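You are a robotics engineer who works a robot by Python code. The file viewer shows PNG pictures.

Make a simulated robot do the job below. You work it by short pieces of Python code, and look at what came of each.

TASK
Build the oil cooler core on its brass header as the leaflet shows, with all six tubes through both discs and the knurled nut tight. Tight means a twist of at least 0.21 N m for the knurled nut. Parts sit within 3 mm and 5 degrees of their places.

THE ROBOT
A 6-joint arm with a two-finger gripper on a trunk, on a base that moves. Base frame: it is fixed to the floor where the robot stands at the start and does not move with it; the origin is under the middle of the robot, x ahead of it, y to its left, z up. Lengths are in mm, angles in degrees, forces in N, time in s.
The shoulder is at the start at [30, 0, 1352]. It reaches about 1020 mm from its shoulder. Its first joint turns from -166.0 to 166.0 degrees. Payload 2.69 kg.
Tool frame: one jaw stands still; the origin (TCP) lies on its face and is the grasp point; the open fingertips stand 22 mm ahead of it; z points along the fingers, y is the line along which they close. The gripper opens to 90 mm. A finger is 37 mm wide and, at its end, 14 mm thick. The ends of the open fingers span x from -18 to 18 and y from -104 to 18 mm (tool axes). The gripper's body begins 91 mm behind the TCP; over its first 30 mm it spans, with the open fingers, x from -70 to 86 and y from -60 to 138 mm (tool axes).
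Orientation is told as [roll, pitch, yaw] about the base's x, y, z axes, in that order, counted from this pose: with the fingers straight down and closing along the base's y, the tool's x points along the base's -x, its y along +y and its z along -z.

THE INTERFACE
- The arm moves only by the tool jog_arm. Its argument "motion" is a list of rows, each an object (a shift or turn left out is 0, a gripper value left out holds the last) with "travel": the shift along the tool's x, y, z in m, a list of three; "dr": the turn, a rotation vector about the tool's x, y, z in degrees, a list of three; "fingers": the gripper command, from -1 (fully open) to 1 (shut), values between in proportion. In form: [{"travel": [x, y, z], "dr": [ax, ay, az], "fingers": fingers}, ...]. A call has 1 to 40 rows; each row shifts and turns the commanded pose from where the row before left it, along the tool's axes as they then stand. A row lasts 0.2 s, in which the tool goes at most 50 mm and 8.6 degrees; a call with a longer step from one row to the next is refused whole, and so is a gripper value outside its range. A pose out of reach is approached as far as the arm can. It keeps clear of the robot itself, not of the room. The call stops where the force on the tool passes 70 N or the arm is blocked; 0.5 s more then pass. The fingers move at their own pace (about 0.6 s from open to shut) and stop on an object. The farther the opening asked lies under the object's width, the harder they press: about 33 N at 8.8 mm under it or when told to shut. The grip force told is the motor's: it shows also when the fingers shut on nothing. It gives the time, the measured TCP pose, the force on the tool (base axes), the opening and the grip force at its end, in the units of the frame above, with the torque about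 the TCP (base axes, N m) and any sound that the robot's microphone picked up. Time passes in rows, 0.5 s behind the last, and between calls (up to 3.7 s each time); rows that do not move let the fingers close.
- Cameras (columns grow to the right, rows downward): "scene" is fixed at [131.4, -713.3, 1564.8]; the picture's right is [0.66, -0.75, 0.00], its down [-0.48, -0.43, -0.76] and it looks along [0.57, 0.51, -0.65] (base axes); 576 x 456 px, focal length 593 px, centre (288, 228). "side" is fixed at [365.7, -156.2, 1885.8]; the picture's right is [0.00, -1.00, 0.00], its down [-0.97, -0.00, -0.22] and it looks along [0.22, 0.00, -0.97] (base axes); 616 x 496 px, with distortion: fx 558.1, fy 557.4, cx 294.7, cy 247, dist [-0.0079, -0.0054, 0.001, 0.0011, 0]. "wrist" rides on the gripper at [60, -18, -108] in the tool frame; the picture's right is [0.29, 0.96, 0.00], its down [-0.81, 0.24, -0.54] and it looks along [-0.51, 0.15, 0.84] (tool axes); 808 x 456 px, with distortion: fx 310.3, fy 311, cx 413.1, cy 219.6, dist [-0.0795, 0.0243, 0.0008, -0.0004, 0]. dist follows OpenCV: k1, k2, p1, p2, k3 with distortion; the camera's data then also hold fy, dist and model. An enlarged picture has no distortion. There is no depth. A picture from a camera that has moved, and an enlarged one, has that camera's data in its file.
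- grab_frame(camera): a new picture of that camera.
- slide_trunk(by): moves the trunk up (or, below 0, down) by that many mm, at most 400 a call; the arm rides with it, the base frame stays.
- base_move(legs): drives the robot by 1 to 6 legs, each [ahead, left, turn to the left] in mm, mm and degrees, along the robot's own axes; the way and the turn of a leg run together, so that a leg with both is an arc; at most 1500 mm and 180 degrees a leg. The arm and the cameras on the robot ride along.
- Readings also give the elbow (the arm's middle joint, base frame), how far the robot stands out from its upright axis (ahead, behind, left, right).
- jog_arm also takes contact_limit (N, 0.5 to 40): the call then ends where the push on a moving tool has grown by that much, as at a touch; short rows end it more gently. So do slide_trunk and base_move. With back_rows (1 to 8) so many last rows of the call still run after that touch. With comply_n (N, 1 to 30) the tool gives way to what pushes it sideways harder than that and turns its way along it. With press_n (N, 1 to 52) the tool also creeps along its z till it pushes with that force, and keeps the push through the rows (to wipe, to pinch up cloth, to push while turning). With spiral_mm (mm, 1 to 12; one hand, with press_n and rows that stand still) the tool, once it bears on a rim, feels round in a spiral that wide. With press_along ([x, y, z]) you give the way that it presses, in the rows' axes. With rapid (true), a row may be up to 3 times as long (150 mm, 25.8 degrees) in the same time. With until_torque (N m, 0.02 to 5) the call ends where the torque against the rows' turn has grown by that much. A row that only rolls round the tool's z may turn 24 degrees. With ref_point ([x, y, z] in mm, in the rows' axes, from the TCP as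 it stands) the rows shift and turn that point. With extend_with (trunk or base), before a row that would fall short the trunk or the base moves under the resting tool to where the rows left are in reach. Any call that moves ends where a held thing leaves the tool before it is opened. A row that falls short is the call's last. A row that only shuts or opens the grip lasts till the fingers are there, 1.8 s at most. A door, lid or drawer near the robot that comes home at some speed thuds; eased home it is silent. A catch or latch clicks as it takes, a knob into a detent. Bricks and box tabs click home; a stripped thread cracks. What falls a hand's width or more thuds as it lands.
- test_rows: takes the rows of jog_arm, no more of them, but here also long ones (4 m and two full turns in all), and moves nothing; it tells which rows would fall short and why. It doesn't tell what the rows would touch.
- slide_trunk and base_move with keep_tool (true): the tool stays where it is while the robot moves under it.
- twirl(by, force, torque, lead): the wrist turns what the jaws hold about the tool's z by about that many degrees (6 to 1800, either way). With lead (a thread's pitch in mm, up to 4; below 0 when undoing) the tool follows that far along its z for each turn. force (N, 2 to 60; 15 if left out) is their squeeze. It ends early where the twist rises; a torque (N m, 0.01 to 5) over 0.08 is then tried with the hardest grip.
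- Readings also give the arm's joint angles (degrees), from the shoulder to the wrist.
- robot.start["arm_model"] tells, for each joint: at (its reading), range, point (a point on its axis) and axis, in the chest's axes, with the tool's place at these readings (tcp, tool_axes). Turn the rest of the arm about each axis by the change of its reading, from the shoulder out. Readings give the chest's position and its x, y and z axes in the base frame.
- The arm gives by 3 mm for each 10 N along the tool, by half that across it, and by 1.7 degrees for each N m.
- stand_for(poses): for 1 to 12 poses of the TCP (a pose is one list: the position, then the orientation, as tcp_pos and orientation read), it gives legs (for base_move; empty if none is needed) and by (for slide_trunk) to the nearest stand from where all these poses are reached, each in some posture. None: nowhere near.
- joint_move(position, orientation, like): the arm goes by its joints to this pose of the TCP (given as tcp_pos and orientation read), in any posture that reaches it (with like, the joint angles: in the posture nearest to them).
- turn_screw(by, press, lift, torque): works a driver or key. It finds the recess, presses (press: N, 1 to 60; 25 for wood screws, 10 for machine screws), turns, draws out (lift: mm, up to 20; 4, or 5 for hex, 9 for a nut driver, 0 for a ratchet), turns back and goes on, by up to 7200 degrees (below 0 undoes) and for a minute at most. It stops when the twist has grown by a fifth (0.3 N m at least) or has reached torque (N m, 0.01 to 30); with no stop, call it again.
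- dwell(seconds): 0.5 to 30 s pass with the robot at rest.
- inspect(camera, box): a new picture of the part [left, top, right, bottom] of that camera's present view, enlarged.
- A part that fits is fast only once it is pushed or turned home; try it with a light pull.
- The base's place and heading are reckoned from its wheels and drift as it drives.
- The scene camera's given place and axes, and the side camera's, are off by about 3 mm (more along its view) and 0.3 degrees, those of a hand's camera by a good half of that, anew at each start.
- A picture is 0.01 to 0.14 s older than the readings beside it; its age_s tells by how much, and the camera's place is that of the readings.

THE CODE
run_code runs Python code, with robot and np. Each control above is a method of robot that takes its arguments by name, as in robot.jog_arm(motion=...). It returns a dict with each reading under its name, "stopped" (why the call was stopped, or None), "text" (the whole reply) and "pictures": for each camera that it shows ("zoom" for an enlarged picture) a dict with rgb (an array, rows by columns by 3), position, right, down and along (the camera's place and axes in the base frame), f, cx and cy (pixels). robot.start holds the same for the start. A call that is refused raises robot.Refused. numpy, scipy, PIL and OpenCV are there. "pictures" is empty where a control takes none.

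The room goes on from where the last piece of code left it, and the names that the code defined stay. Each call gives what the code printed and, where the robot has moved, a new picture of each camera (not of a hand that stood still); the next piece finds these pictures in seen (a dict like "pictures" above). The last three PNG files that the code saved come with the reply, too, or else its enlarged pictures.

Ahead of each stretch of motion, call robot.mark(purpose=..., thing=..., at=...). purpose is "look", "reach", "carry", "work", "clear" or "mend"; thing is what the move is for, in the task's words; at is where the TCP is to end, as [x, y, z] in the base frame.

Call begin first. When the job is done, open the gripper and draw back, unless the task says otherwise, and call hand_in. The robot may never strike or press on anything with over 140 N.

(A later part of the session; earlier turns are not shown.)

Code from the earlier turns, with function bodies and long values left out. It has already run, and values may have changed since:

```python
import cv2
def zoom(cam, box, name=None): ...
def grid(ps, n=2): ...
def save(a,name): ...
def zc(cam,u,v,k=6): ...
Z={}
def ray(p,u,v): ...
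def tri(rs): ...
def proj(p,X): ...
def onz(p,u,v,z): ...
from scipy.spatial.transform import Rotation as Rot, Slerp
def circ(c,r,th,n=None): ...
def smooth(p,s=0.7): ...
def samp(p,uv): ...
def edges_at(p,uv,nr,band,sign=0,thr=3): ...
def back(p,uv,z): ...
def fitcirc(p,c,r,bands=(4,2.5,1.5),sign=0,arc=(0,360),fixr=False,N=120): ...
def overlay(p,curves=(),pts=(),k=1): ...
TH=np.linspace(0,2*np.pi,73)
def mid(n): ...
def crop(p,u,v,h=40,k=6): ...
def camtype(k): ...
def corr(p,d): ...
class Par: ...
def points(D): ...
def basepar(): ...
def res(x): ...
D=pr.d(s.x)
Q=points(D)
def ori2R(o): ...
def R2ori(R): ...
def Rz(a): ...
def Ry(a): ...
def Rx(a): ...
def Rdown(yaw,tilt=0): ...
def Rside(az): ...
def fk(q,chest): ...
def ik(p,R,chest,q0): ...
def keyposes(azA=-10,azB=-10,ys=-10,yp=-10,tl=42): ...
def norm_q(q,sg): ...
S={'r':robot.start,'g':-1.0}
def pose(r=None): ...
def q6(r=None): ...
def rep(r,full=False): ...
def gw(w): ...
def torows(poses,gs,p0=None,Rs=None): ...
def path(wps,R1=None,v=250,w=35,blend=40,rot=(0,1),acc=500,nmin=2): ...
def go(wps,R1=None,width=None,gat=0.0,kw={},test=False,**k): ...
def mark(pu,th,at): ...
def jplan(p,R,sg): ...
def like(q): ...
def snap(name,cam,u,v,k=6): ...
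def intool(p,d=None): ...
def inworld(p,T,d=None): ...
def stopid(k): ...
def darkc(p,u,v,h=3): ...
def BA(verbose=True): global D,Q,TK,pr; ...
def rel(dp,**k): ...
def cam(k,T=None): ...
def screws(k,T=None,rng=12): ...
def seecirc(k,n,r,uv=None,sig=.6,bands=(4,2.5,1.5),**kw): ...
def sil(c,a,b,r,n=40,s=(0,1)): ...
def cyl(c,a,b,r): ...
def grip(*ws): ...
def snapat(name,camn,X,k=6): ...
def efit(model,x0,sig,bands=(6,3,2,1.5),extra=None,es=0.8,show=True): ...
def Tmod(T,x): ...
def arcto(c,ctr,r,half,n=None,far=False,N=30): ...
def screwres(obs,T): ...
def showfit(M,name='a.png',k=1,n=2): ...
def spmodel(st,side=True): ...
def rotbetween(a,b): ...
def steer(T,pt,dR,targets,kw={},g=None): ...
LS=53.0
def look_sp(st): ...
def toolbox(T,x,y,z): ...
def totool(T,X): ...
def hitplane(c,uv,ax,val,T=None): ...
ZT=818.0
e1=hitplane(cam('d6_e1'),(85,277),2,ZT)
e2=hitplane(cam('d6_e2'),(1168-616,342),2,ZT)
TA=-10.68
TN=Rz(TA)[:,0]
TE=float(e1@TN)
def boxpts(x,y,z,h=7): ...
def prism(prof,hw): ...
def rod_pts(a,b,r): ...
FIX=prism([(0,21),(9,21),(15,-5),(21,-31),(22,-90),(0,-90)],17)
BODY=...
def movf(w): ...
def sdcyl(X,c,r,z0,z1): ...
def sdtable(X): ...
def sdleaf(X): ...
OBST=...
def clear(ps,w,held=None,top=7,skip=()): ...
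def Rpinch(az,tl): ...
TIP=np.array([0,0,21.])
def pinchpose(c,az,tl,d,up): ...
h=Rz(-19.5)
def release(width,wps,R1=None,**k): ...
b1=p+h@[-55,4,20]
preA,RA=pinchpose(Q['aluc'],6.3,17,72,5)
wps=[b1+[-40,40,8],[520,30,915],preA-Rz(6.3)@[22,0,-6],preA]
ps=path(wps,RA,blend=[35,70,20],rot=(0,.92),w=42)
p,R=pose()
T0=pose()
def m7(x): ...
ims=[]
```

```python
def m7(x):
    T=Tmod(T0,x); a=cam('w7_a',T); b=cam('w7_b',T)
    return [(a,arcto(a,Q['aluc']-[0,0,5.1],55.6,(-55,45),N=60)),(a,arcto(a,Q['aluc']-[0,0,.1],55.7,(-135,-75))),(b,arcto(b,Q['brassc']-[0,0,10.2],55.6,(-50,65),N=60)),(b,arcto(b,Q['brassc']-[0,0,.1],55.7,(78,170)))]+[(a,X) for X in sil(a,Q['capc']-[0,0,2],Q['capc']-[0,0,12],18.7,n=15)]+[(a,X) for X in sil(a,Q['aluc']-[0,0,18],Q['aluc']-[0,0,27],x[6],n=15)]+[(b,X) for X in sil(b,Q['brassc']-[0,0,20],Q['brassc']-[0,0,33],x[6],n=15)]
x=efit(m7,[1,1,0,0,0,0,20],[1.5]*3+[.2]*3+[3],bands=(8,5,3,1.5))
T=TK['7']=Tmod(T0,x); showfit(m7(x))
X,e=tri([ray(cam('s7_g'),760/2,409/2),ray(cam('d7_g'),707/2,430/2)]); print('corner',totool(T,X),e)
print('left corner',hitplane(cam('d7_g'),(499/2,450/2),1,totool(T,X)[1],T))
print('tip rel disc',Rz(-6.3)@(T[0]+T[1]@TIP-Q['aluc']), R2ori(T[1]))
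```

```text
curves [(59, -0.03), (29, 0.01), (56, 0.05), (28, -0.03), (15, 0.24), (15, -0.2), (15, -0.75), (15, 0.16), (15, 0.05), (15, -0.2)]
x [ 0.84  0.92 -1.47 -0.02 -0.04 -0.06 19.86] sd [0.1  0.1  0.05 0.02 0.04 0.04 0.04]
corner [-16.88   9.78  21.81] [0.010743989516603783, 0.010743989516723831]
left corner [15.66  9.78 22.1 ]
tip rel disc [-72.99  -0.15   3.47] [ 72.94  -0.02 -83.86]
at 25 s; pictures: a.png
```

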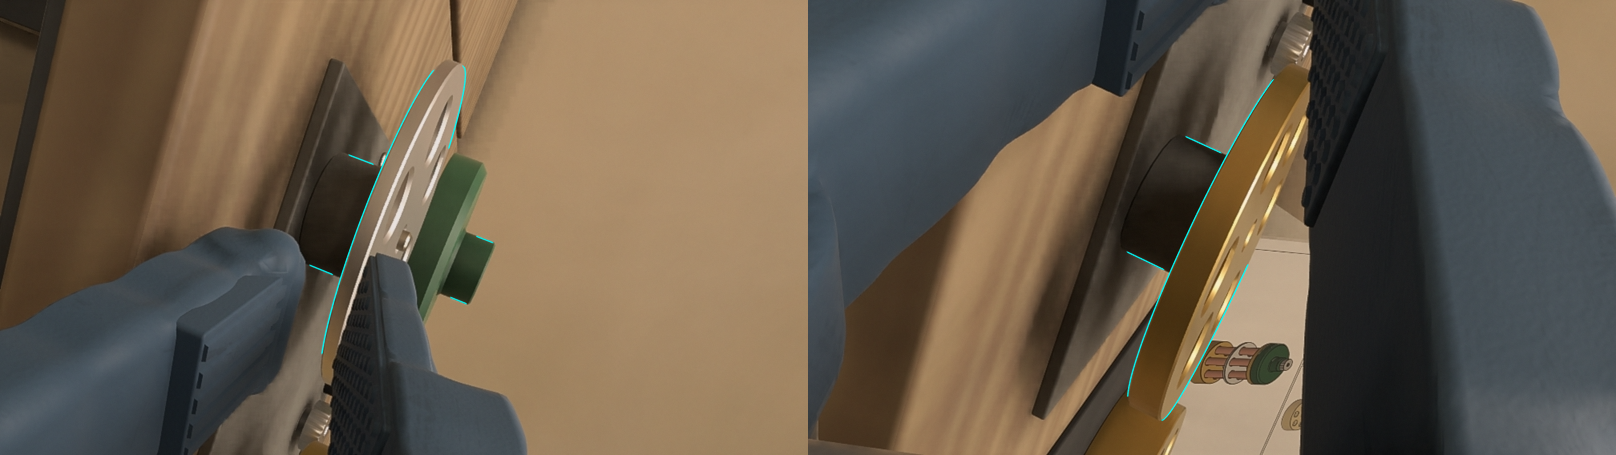

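```python
tip=T[0]+T[1]@TIP; hA=Rz(6.3)
r=steer(T,tip,np.eye(3),[Q['aluc']+hA@[-d,0,u] for d,u in ((69,2.8),(64,2.0),(59,1.8),(54,1.7),(49,1.6),(44,1.5),(39,1.4),(34,1.2),(30,1.0))],kw=dict(contact_limit=4))
p,R=pose()
snapat('w8_a','wrist',Q['aluc']-[20,0,0],1.7); snapat('w8_b','wrist',Q['brassc']-[0,0,10],2.5); snapat('s8_g','scene',Q['aluc']-[25,0,0]); snapat('d8_g','side',Q['aluc']-[15,0,0])
save(grid([Z[k]['rgb'] for k in ('w8_a','w8_b','s8_g','d8_g')]),'a.png')
T0=pose(); print('tip rel disc',Rz(-6.3)@(T0[0]+x[:3]+T0[1]@TIP-Q['aluc']))
```

```text
t 27.3 tcp [594.8, 145.4, 860.2] ori [73.0, 0.0, -83.8] F [0.1, -0.8, 1.6] T [0.05, -0.02, -0.04] w 12.4 g 0.1 stop None {"joints allow a turn about the tool's z of": [80.0, -260.0]}
tip rel disc [-28.52   1.61   0.09]
at 27 s; pictures: scene, wrist, side, a.png
```

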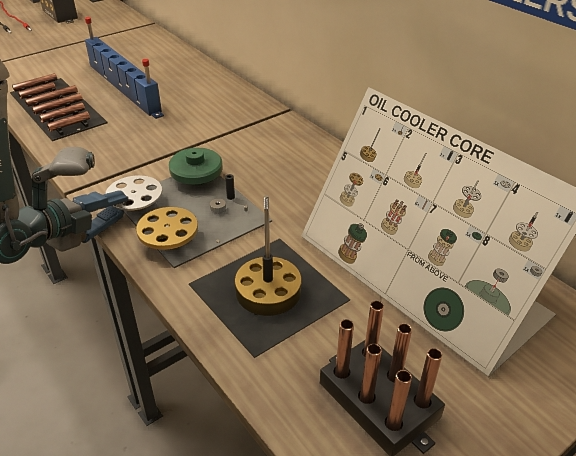

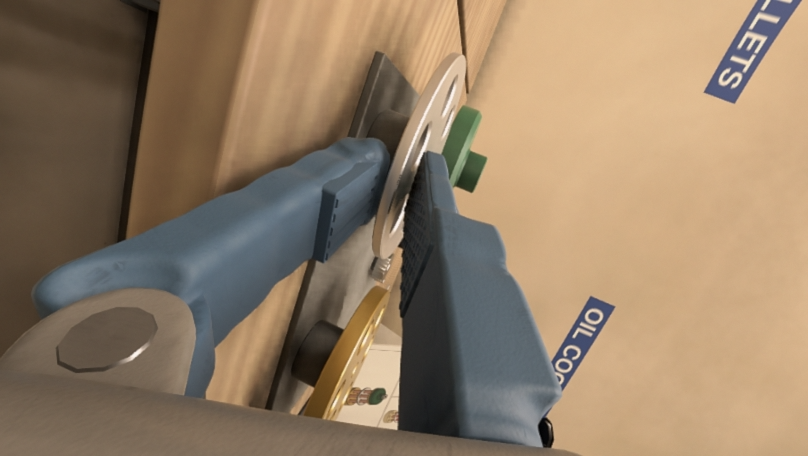

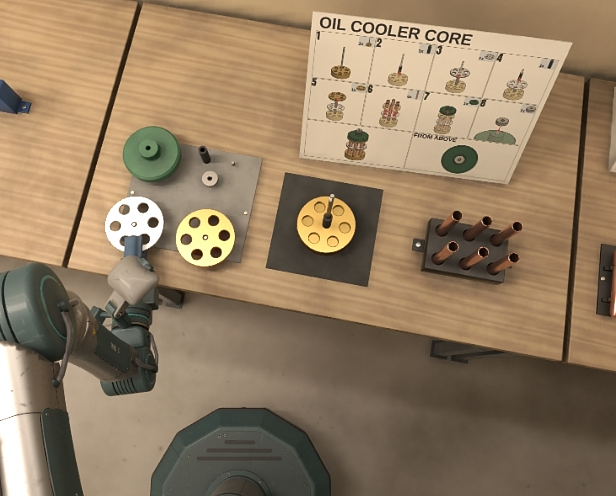

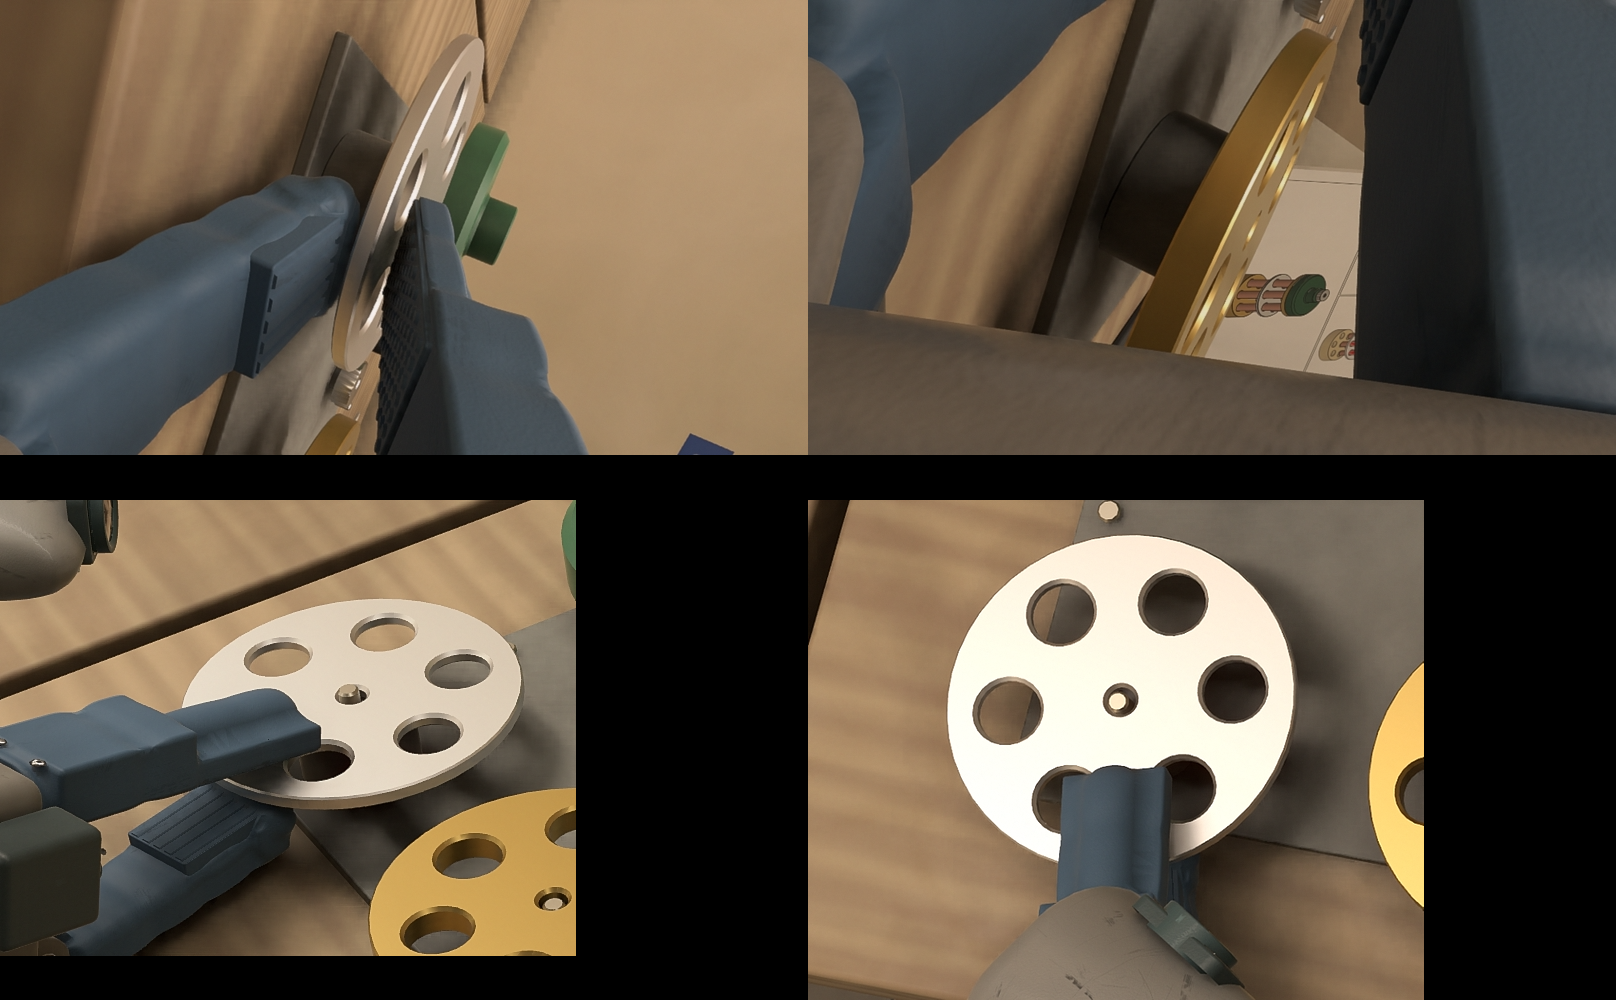

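```python
def discR(x): return Rot.from_rotvec(np.radians([x[3],x[4],0])).as_matrix()@Rz(x[5])
def fingermask(c,T,X,m=1.5):
    V=np.r_[FIX[::3],BODY['beige'][:0]]; uv=proj(c,T[0]+V@T[1].T).astype(np.float32); hull=cv2.convexHull(uv)
    return np.array([cv2.pointPolygonTest(hull,(float(u),float(v)),True)<-m*3 for u,v in proj(c,X)])
def discmodel(keys,x0,T=None,centre=False):
    CC=[cam(k) for k in keys]
    for c in CC: smooth(c)
    loc=[circ([D['Rp'][0]*np.cos(a),D['Rp'][0]*np.sin(a),0],11.42,TH[:-1:2]) for a in np.radians(np.arange(6)*60)]+[circ([0,0,0],55.6,TH[:-1])]
    if centre: loc.append(circ([0,0,0],5.7,TH[:-1:3]))
    items=[]
    for c in CC:
        for L in loc:
            ok=np.ones(len(L),bool) if T is None else fingermask(c,T,np.array(x0[:3])+L@discR(x0).T)
            if ok.all(): items.append((c,L))
            elif ok.sum()>8:
                i=np.argmin(ok); L2=np.roll(L,-i,0)[np.roll(ok,-i)]; items.append((c,L2))
    return lambda x:[(c,x[:3]+L@discR(x).T) for c,L in items]
T=Tmod(T0,x)
x0=[*Q['aluc'],0,0,96.3]; m=discmodel(['s8_g','d8_g'],x0,T); xd=efit(m,x0,[2,2,2,2,2,2],bands=(5,3,2,1.2)); print(xd[:3]-Q['aluc'])
r=grip(0)
snapat('w9_a','wrist',Q['aluc']-[20,0,0],1.7); snapat('s9_g','scene',Q['aluc']-[25,0,0]); snapat('d9_g','side',Q['aluc']-[15,0,0])
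save(grid([Z[k]['rgb'] for k in ('w9_a','s9_g','d9_g')]),'a.png')
```

```text
curves [(33, -0.0), (24, -0.04), (34, -0.04), (35, -0.06), (32, 0.04), (57, 0.01), (36, -0.06), (17, -0.06), (23, -0.05), (36, -0.03), (36, 0.03), (36, -0.07), (63, -0.09)]
x [645.33 149.92 852.44  -0.05   0.08  95.67] sd [0.03 0.03 0.05 0.05 0.06 0.04]
[ 1.2  -0.1  -0.05]
t 28.1 tcp [595.2, 144.6, 865.2] ori [74.6, 0.1, -83.8] F [-1.6, 0.5, 12.3] T [0.07, -0.85, -0.01] w 7.8 g 33.3 stop None {'mean force': [-0.65, 0.11, 7.01], "joints allow a turn about the tool's z of": [80.0, -260.0]}
at 28 s; pictures: scene, wrist, side, a.png
```

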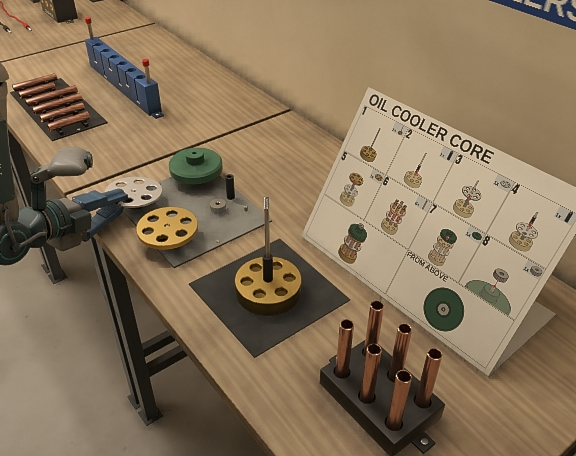

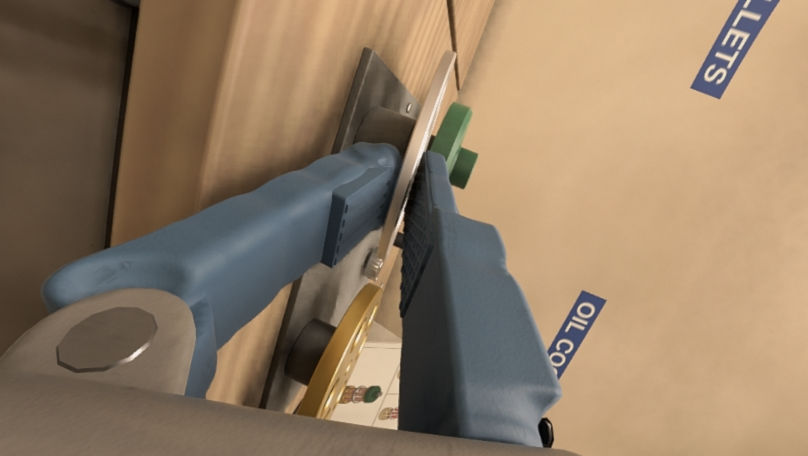

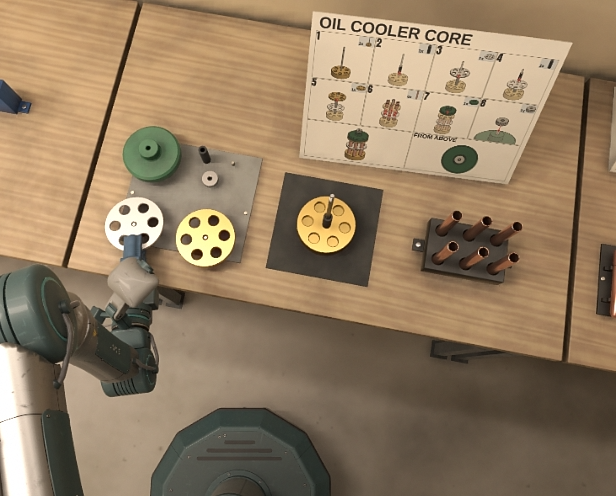

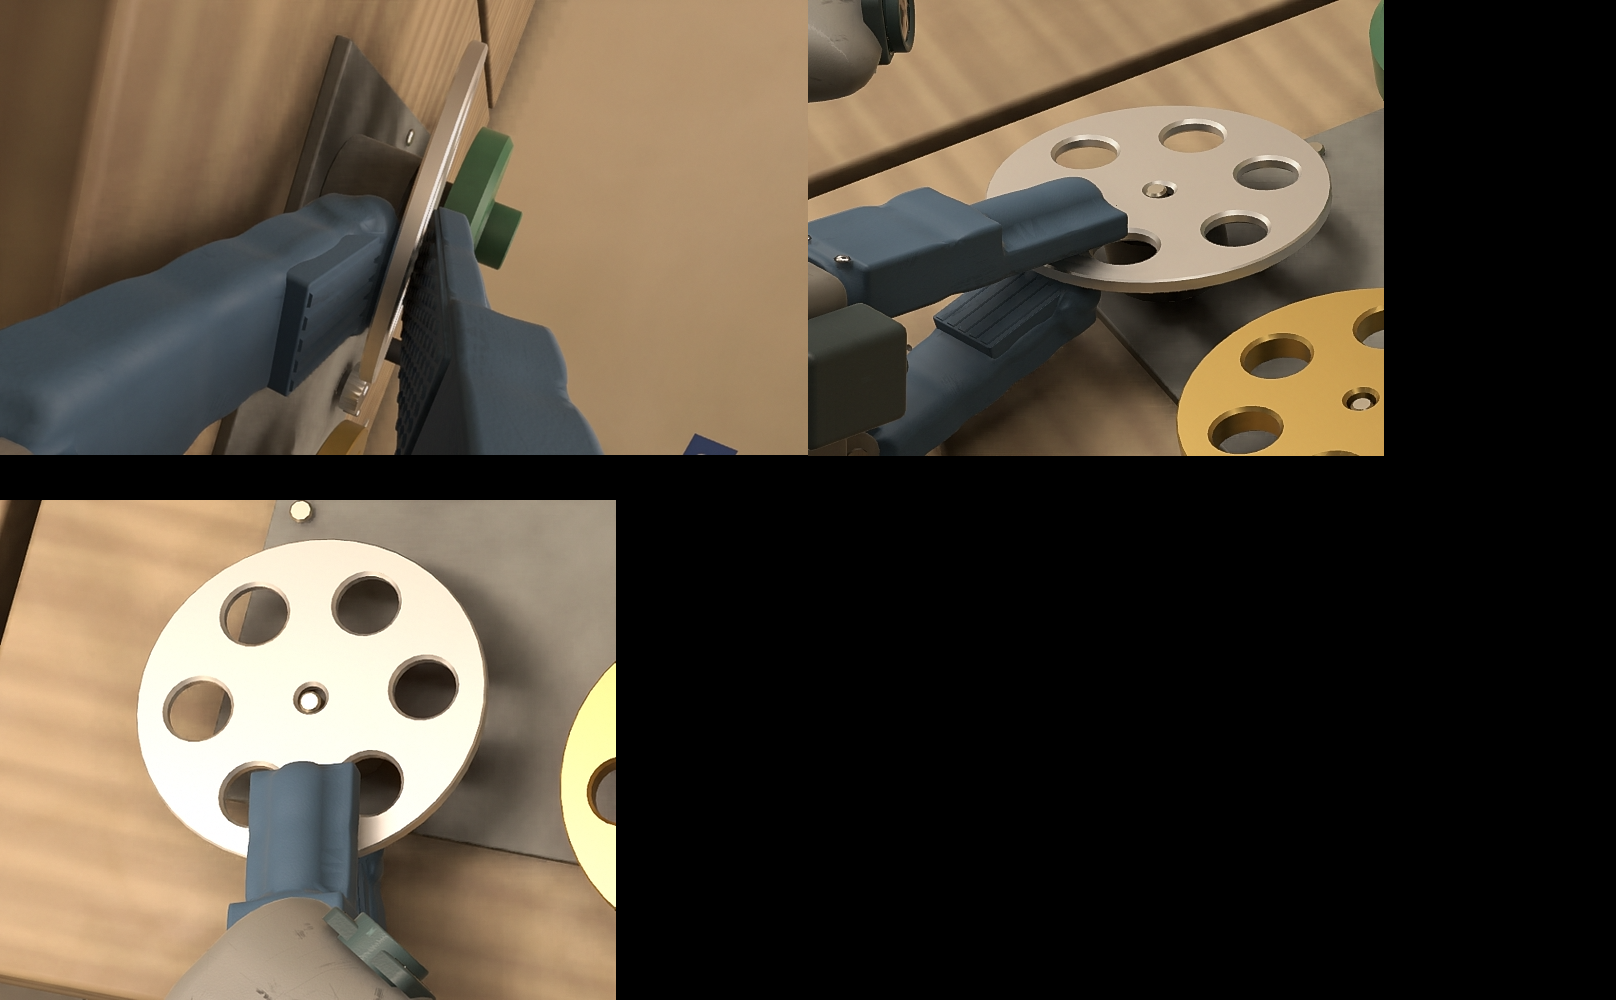

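```python
p,R=pose()
mark('carry','silver disc',Q['headc']+Rz(-10.7)@[-51,0,58.2])
tip=p+R@TIP
ps=[]
for f_,u,tl in((0.4,2.5,15),(1,7,13.5),(1.2,13,12),(1.2,20,9.5),(1.2,28,6.5),(1.2,36,3.5),(1.2,42,1),(1.2,45,0)):
    Rn=Rpinch(6.3,tl); ps.append((tip+hA@[f_,0,u]-Rn@TIP,Rn))
clear([(a-[0,0,5],b) for a,b in ps],6,skip=('alu',),top=3)
r=rep(robot.jog_arm(motion=torows(ps,[None]*len(ps))))
p,R=pose(); c0=p+R@[0,0,51]
snapat('w10_a','wrist',c0-[20,0,0],1.7); snapat('s10_g','scene',c0-[15,0,0]); snapat('d10_g','side',c0-[10,0,0])
save(grid([Z[k]['rgb'] for k in ('w10_a','s10_g','d10_g')]),'a.png')
```

```text
8 rows; [(8.5, ('mov', 'table'), 0), (10.9, ('fix', 'pedA'), 0), (15.8, ('mov', 'pedA'), 2)]
t 30.0 tcp [596.4, 143.9, 900.4] ori [88.3, -0.4, -83.7] F [0.6, 0.2, -1.4] T [0.01, 0.07, 0.0] w 4.7 g 31.6 stop None {"joints allow a turn about the tool's z of": [80.0, -260.0]}
at 30 s; pictures: scene, wrist, side, a.png
```

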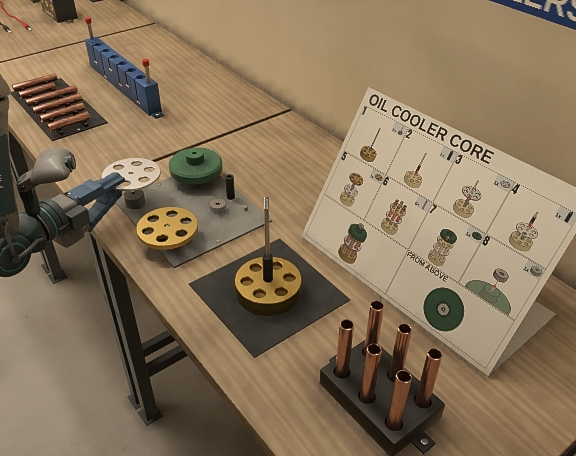

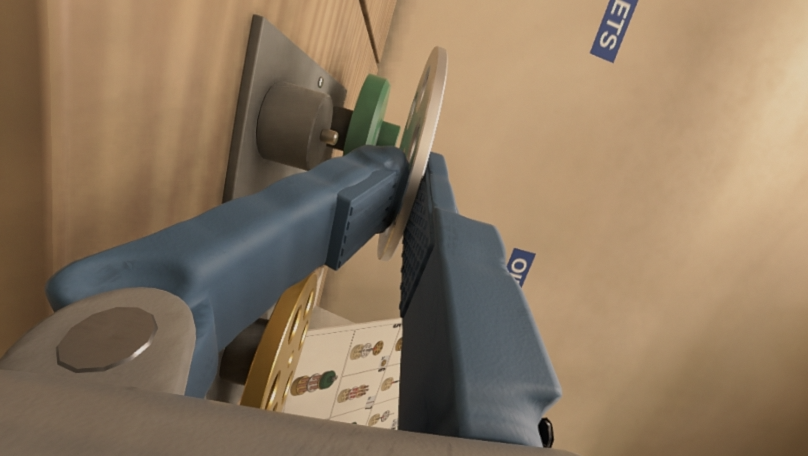

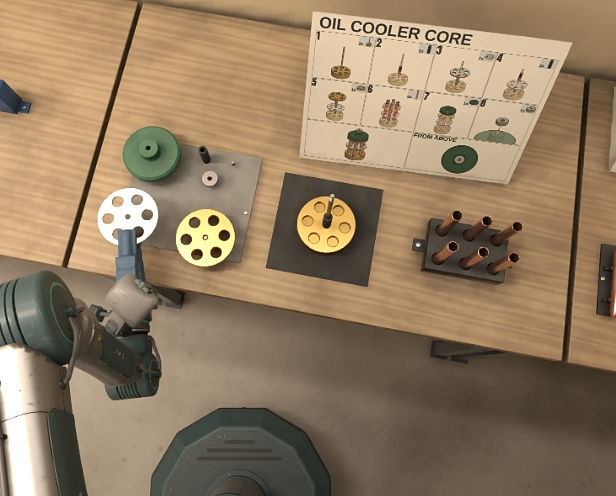

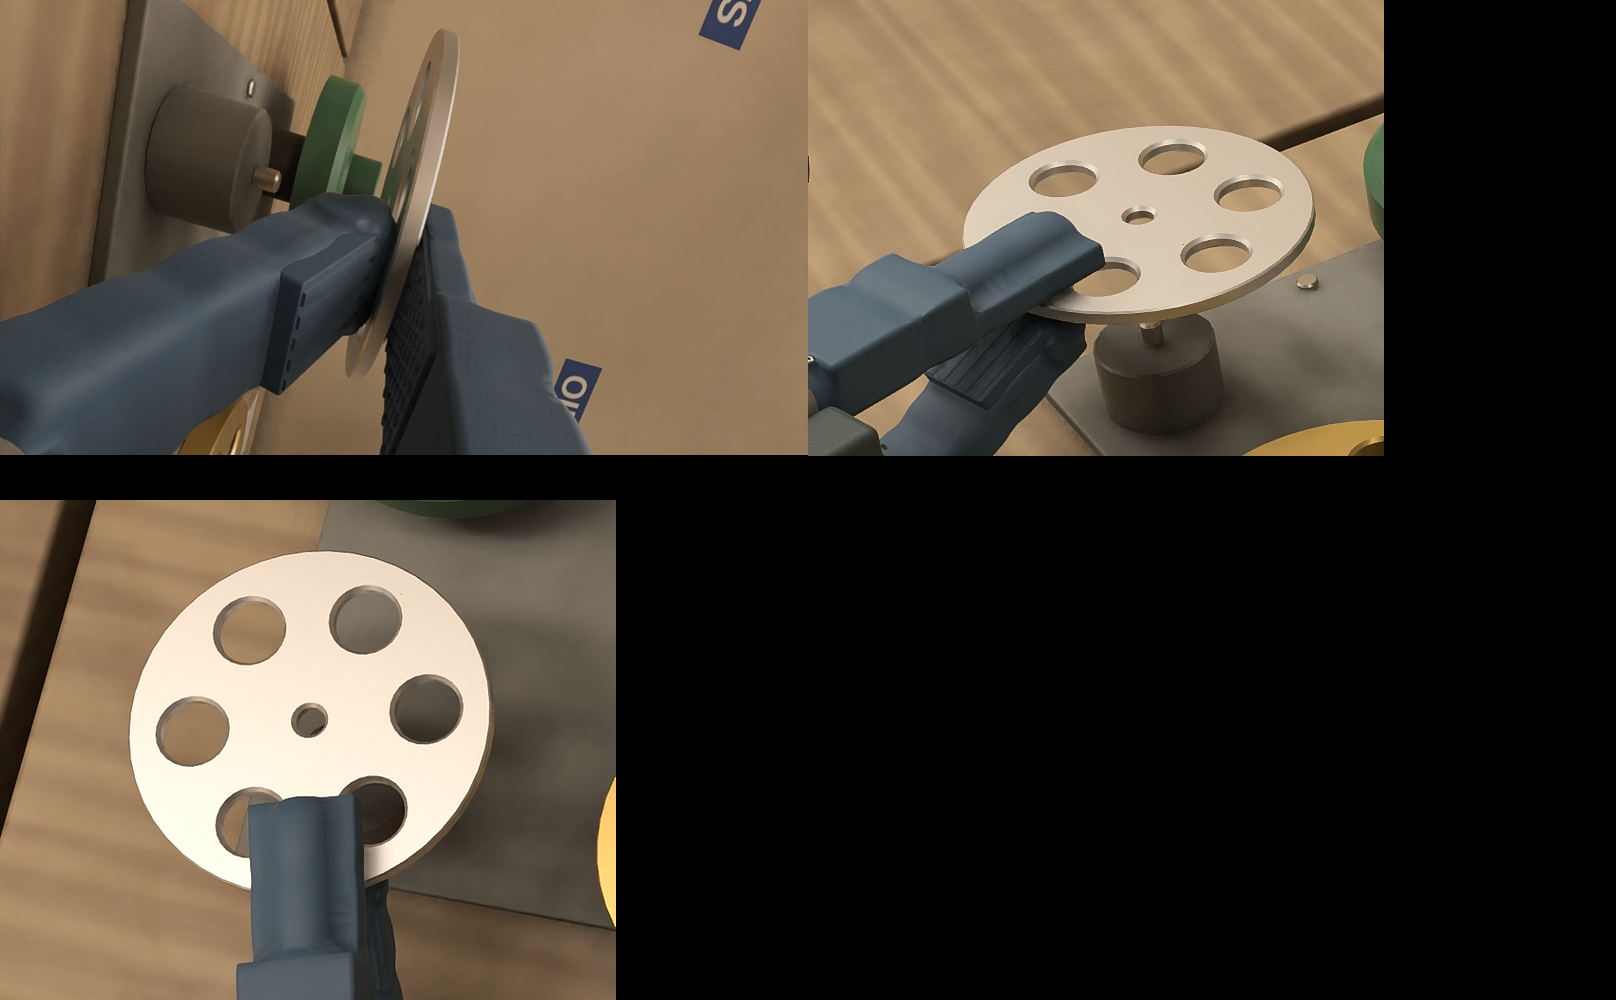

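```python
def discfit(keys,x0,T,seed=None,bands=(8,5,3,2,1.2),centre=True):
    x0=np.array(x0,float)
    if seed is not None: x0[:3]=tri([ray(cam(k),*uv) for k,uv in zip(keys,seed)])[0]
    m=discmodel(keys,x0,T,centre); x=efit(m,x0,[3,3,3,4,4,4],bands=bands); showfit(m(x),'b.png'); return x
T=pose()
xd=discfit(['s10_g','d10_g'],[0,0,0,-.3,3,95.7],T,seed=[(1139-808,215),(309.5,220)])
Rd=discR(xd); dR=Rz(D['head'][3])@Rd.T; print('turn',np.degrees(Rot.from_matrix(dR).as_rotvec()))
cT=totool(T,xd[:3]); print('centre in tool',cT)
rt=Q['rodtop']; R1=dR@T[1]; tgt=rt+[0,0,5.2+9]-R1@cT
HD=np.r_[circ(cT,56,TH,[0,1,0]),circ(cT-[0,5,0],56,TH,[0,1,0]),circ(cT-[0,5,0],28,TH,[0,1,0])]
OBST.pop('alu',None)
wps=[T[0]+[-5,-70,135],tgt+[0,70,28],tgt]
ps=go(wps,R1,blend=[90,60],test=True); clear(ps,5,HD,top=4)
```

```text
curves [(34, 0.0), (23, 0.05), (33, 0.04), (34, 0.1), (35, -0.05), (55, -0.09), (21, 0.04), (36, -0.01), (23, -0.07), (24, -0.06), (36, 0.0), (36, 0.0), (36, -0.0), (64, -0.19), (23, 0.15)]
x [648.07 149.99 896.04  -0.55   2.03  95.55] sd [0.03 0.03 0.04 0.04 0.06 0.04]
turn [  0.26  -2.09 -16.24]
centre in tool [ 0.41 -2.82 52.14]
13 would fall short: row 3, 4, 5, 6, 7, 8, 9, 10, 11, 12, 13 (row 3: the arm would meet the robot's body; short by 22.0 mm and 1.0 degrees; another posture of the arm reaches the last pose; with extend_with the robot looks for a place from which the rows are in reach)
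13 rows; [(17.0, ('held', 'rod'), 11), (31.8, ('fix', 'rod'), 12), (31.8, ('mov', 'table'), 0), (33.7, ('mov', 'rod'), 12)]
at 30 s; pictures: scene, wrist, side, b.png
```

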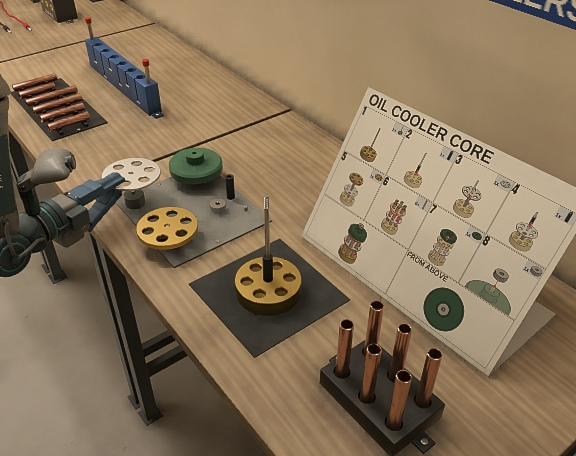

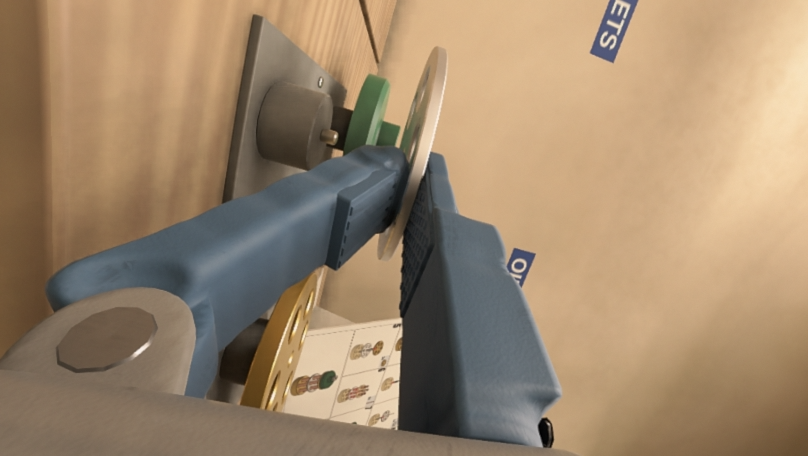

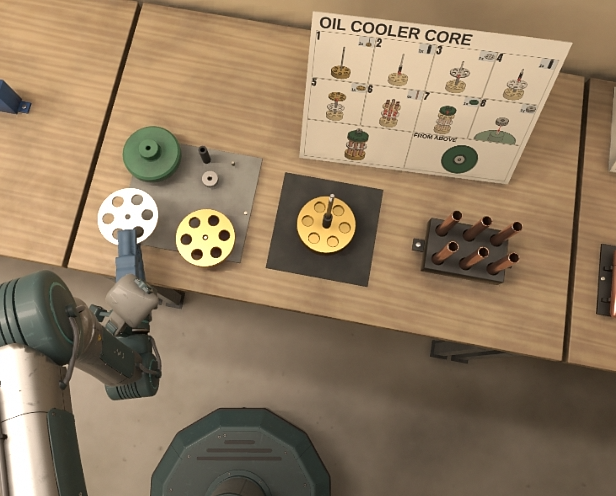

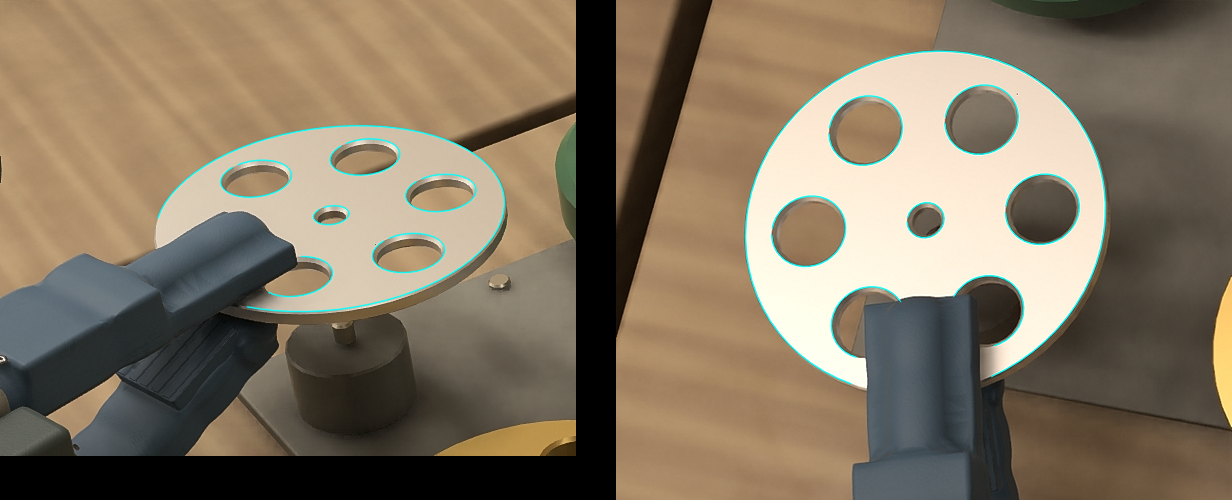

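```python
def jpath(ps,ch=None):
    q=q6(); ch=np.array(S['r']['chest position']) if ch is None else np.array(ch); o=[]
    for p_,R_ in ps: q,e=ik(p_,R_,ch,q); o.append(np.r_[q,e])
    return np.array(o)
print(q6()); print(jpath(ps).round(1))
def tst(poses,start=None):
    t=robot.test_rows(motion=torows(poses,[None]*len(poses)))['text']; return t
for wp in ([T[0]+[55,-70,135],tgt+[45,90,28],tgt],):
    ps=go(wp,R1,blend=[90,60],test=True); print(jpath(ps).round(1))
    print(tst(ps+[(tgt-[0,0,k],R1) for k in (20,40,60,80,100,120,132)]+[(tgt-[0,0,132]-R1[:,2]*k,R1) for k in (10,20,30,40)]))
```

```text
[ -19.8   94.3   99.9   13.9 -102.2   93.1]
[[ -19.    94.   100.6   13.2 -102.5   93.     0. ]
 [ -18.2   91.8  103.5   13.1 -103.3   93.2    0. ]
 [ -16.8   88.3  108.    12.9 -104.4   93.4    0. ]
 [ -14.3   83.5  113.8   12.1 -105.7   93.3    0. ]
 [ -10.    79.1  118.9    9.5 -106.8   92.7    0. ]
 [  -4.1   76.2  122.2    5.2 -107.4   91.4    0. ]
 [   2.7   74.7  123.4    0.  -107.4   89.8    0. ]
 [   9.5   73.5  123.5   -5.2 -106.5   88.3    0. ]
 [  16.1   72.7  122.6  -10.1 -104.9   87.3    0. ]
 [  21.6   73.2  120.3  -14.1 -103.1   86.7    0. ]
 [  25.1   74.3  117.8  -16.4 -101.8   86.6    0. ]
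 [  27.1   75.2  116.   -17.7 -101.    86.6    0. ]
 [  27.7   75.5  115.4  -18.1 -100.7   86.6    0. ]]
13 every row is in reach
[[ -18.9   93.9  100.3   13.1 -102.1   92.9    0. ]
 [ -17.7   91.7  102.2   12.6 -102.    92.8    0. ]
 [ -15.9   88.   105.2   11.9 -101.4   92.4    0. ]
 [ -13.2   82.9  108.9   10.7 -100.3   91.9    0. ]
 [  -9.    78.2  112.3    8.2  -99.3   91.3    0. ]
 [  -3.6   75.   114.9    4.6  -98.9   90.6    0. ]
 [   2.5   73.3  116.4    0.2  -99.1   89.9    0. ]
 [   8.7   72.3  117.    -4.2  -98.9   89.2    0. ]
 [  15.    72.1  117.1   -8.8  -98.9   88.5    0. ]
 [  20.6   73.2  116.7  -12.9  -99.6   87.8    0. ]
 [  24.5   74.5  116.1  -15.8 -100.4   87.1    0. ]
 [  26.9   75.3  115.6  -17.5 -100.6   86.8    0. ]
 [  27.7   75.5  115.4  -18.1 -100.7   86.6    0. ]]
would fall short: row 23, 24 (row 23: the arm would meet the robot's body; short by 10.0 mm and 0.0 degrees; the last pose is in reach with the trunk moved by 100.0 mm; with extend_with the robot looks for a place from which the rows are in reach)
at 30 s; pictures: scene, wrist, side
```

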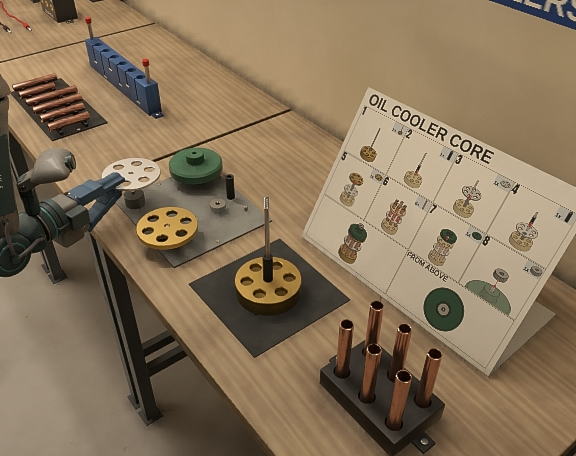

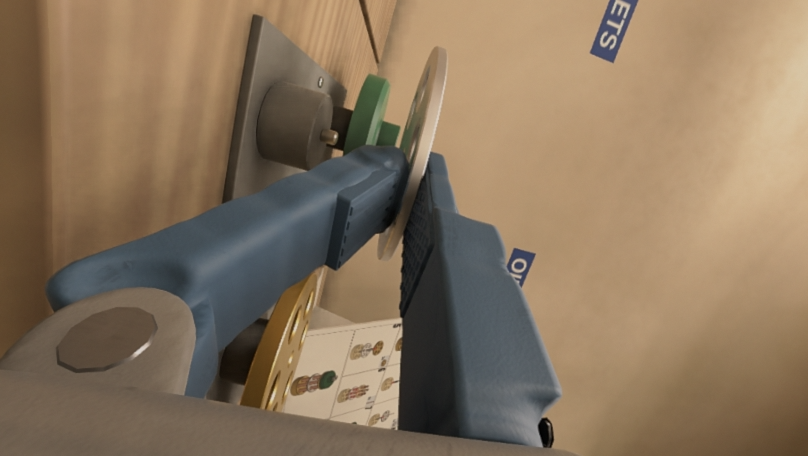

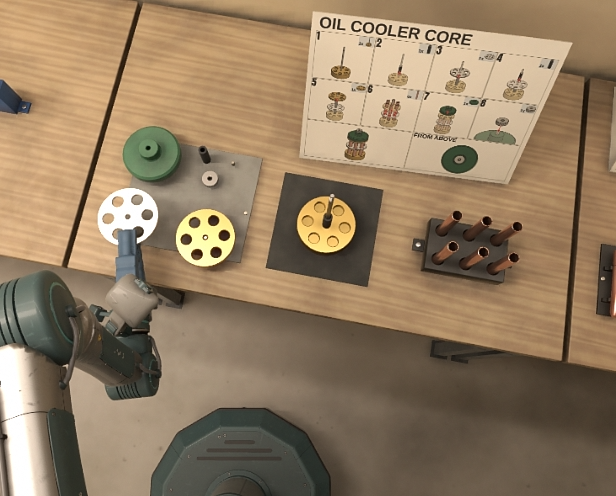

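```python
clear(ps,5,HD,top=3)
r=go(wp,R1,blend=[90,60],v=220)
def look_disc(st):
    p,R=pose(); c0=p+R@cT
    snapat('w%s_a'%st,'wrist',c0,2); snapat('s%s_g'%st,'scene',c0-[0,0,8]); snapat('d%s_g'%st,'side',c0)
    return ['s%s_g'%st,'d%s_g'%st],c0
keys,c0=look_disc(11); T=pose()
xd=discfit(keys,[*c0,0,0,79.3],T,bands=(10,7,4,2,1.2))
print('off',xd[:3]-rt,xd[3:5],xd[5]-D['head'][3])
save(grid([Z[k]['rgb'] for k in keys+['w11_a']]),'a.png')
```

```text
13 rows; [(14.9, ('held', 'rod'), 11), (27.8, ('mov', 'rod'), 10), (30.7, ('fix', 'rod'), 11)]
t 34.1 tcp [594.8, -211.4, 1040.4] ori [90.1, 0.5, -100.0] F [0.3, 0.5, -1.7] T [0.01, 0.06, -0.04] w 4.7 g 31.5 stop None {"joints allow a turn about the tool's z of": [80.0, -260.0]}
curves [(34, -0.01), (23, 0.08), (36, 0.13), (32, 0.13), (34, 0.1), (57, -0.08), (21, 0.23), (36, 0.04), (25, -0.02), (24, -0.08), (35, -0.02), (35, 0.09), (33, -0.04), (48, -0.28), (24, 0.2)]
x [ 645.18 -219.58 1039.13    0.36    0.02   79.44] sd [0.02 0.02 0.03 0.04 0.04 0.03]
off [-0.79 -1.44 13.32] [0.36 0.02] 0.12776370834652084
at 34 s; pictures: scene, wrist, side, b.png, a.png
```

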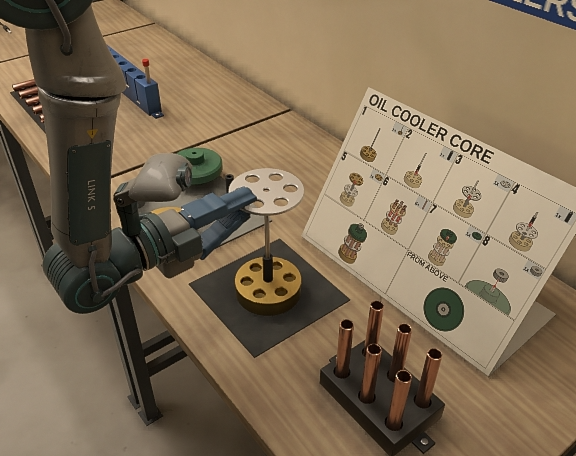

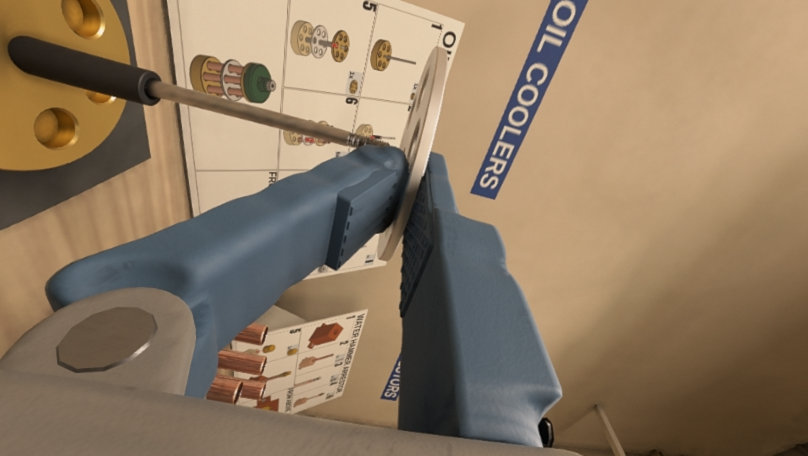

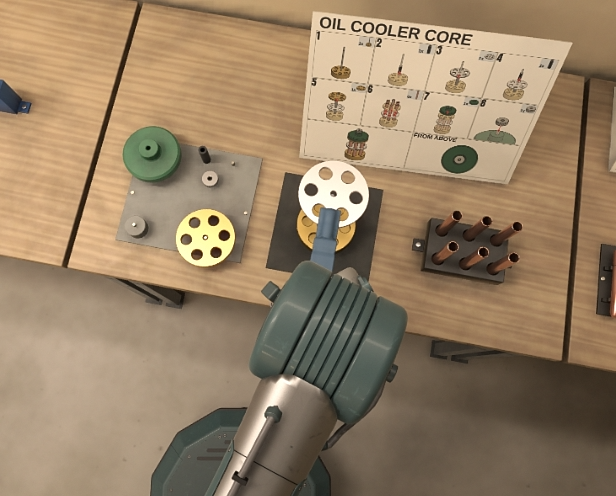

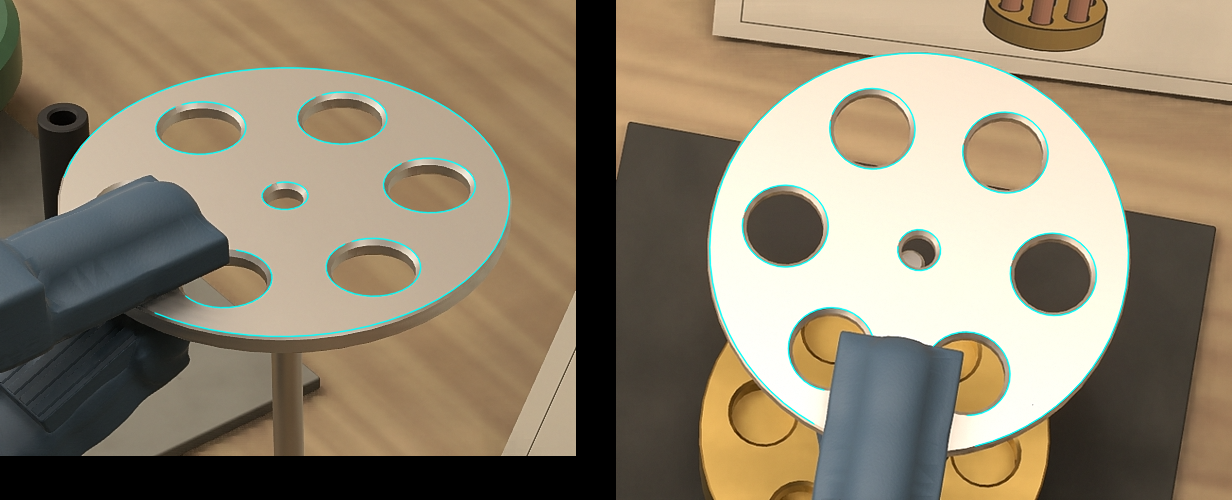

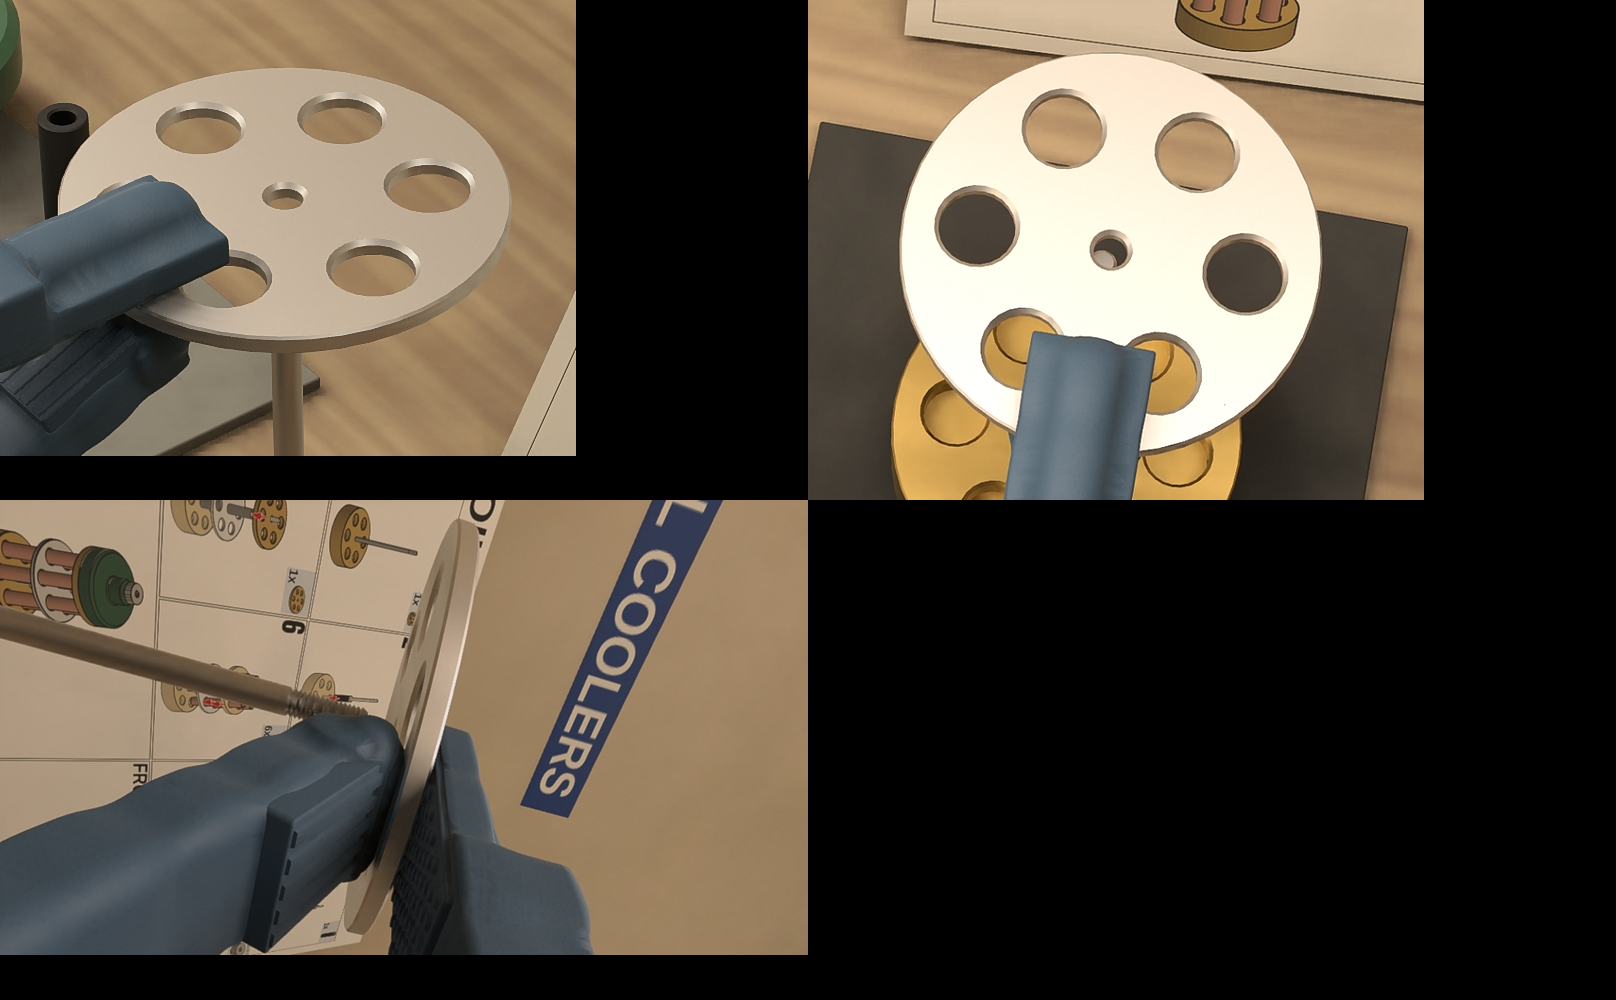

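```python
dR=Rz(D['head'][3])@discR(xd).T
zA=Q['headc'][2]+LS+5.2
zs=[rt[2]+10.5,rt[2]+7,rt[2]+4,rt[2]+1]+list(np.linspace(rt[2]-3,zA+8,22))
r=steer(T,xd[:3],dR,[[*rt[:2],z] for z in zs],kw=dict(contact_limit=5))
keys,c0=look_disc(12); T=pose()
xd=discfit(keys,[*c0,0,0,79.3],T,bands=(10,7,4,2,1.2),centre=False)
print('off',xd[:3]-[*rt[:2],zA],xd[3:5],xd[5]-D['head'][3])
save(grid([Z[k]['rgb'] for k in ['w12_a']]),'a.png')
```

```text
t 39.8 tcp [596.8, -208.6, 918.9] ori [90.4, 0.1, -100.1] F [-0.6, -0.5, 0.0] T [-0.01, 0.02, -0.06] w 4.7 g 32.0 stop None {"joints allow a turn about the tool's z of": [80.0, -250.0]}
curves [(35, 0.02), (7, -0.06), (20, 0.01), (31, -0.05), (35, -0.0), (31, -0.01), (60, -0.06), (36, -0.04), (25, -0.07), (24, -0.09), (36, -0.02), (36, -0.0), (36, -0.02), (45, 0.36)]
x [ 646.41 -217.64  917.05    0.03   -0.21   79.43] sd [0.03 0.02 0.04 0.05 0.05 0.04]
off [0.43 0.5  8.19] [ 0.03 -0.21] 0.1221902378694324
at 40 s; pictures: scene, wrist, side, b.png, a.png
```

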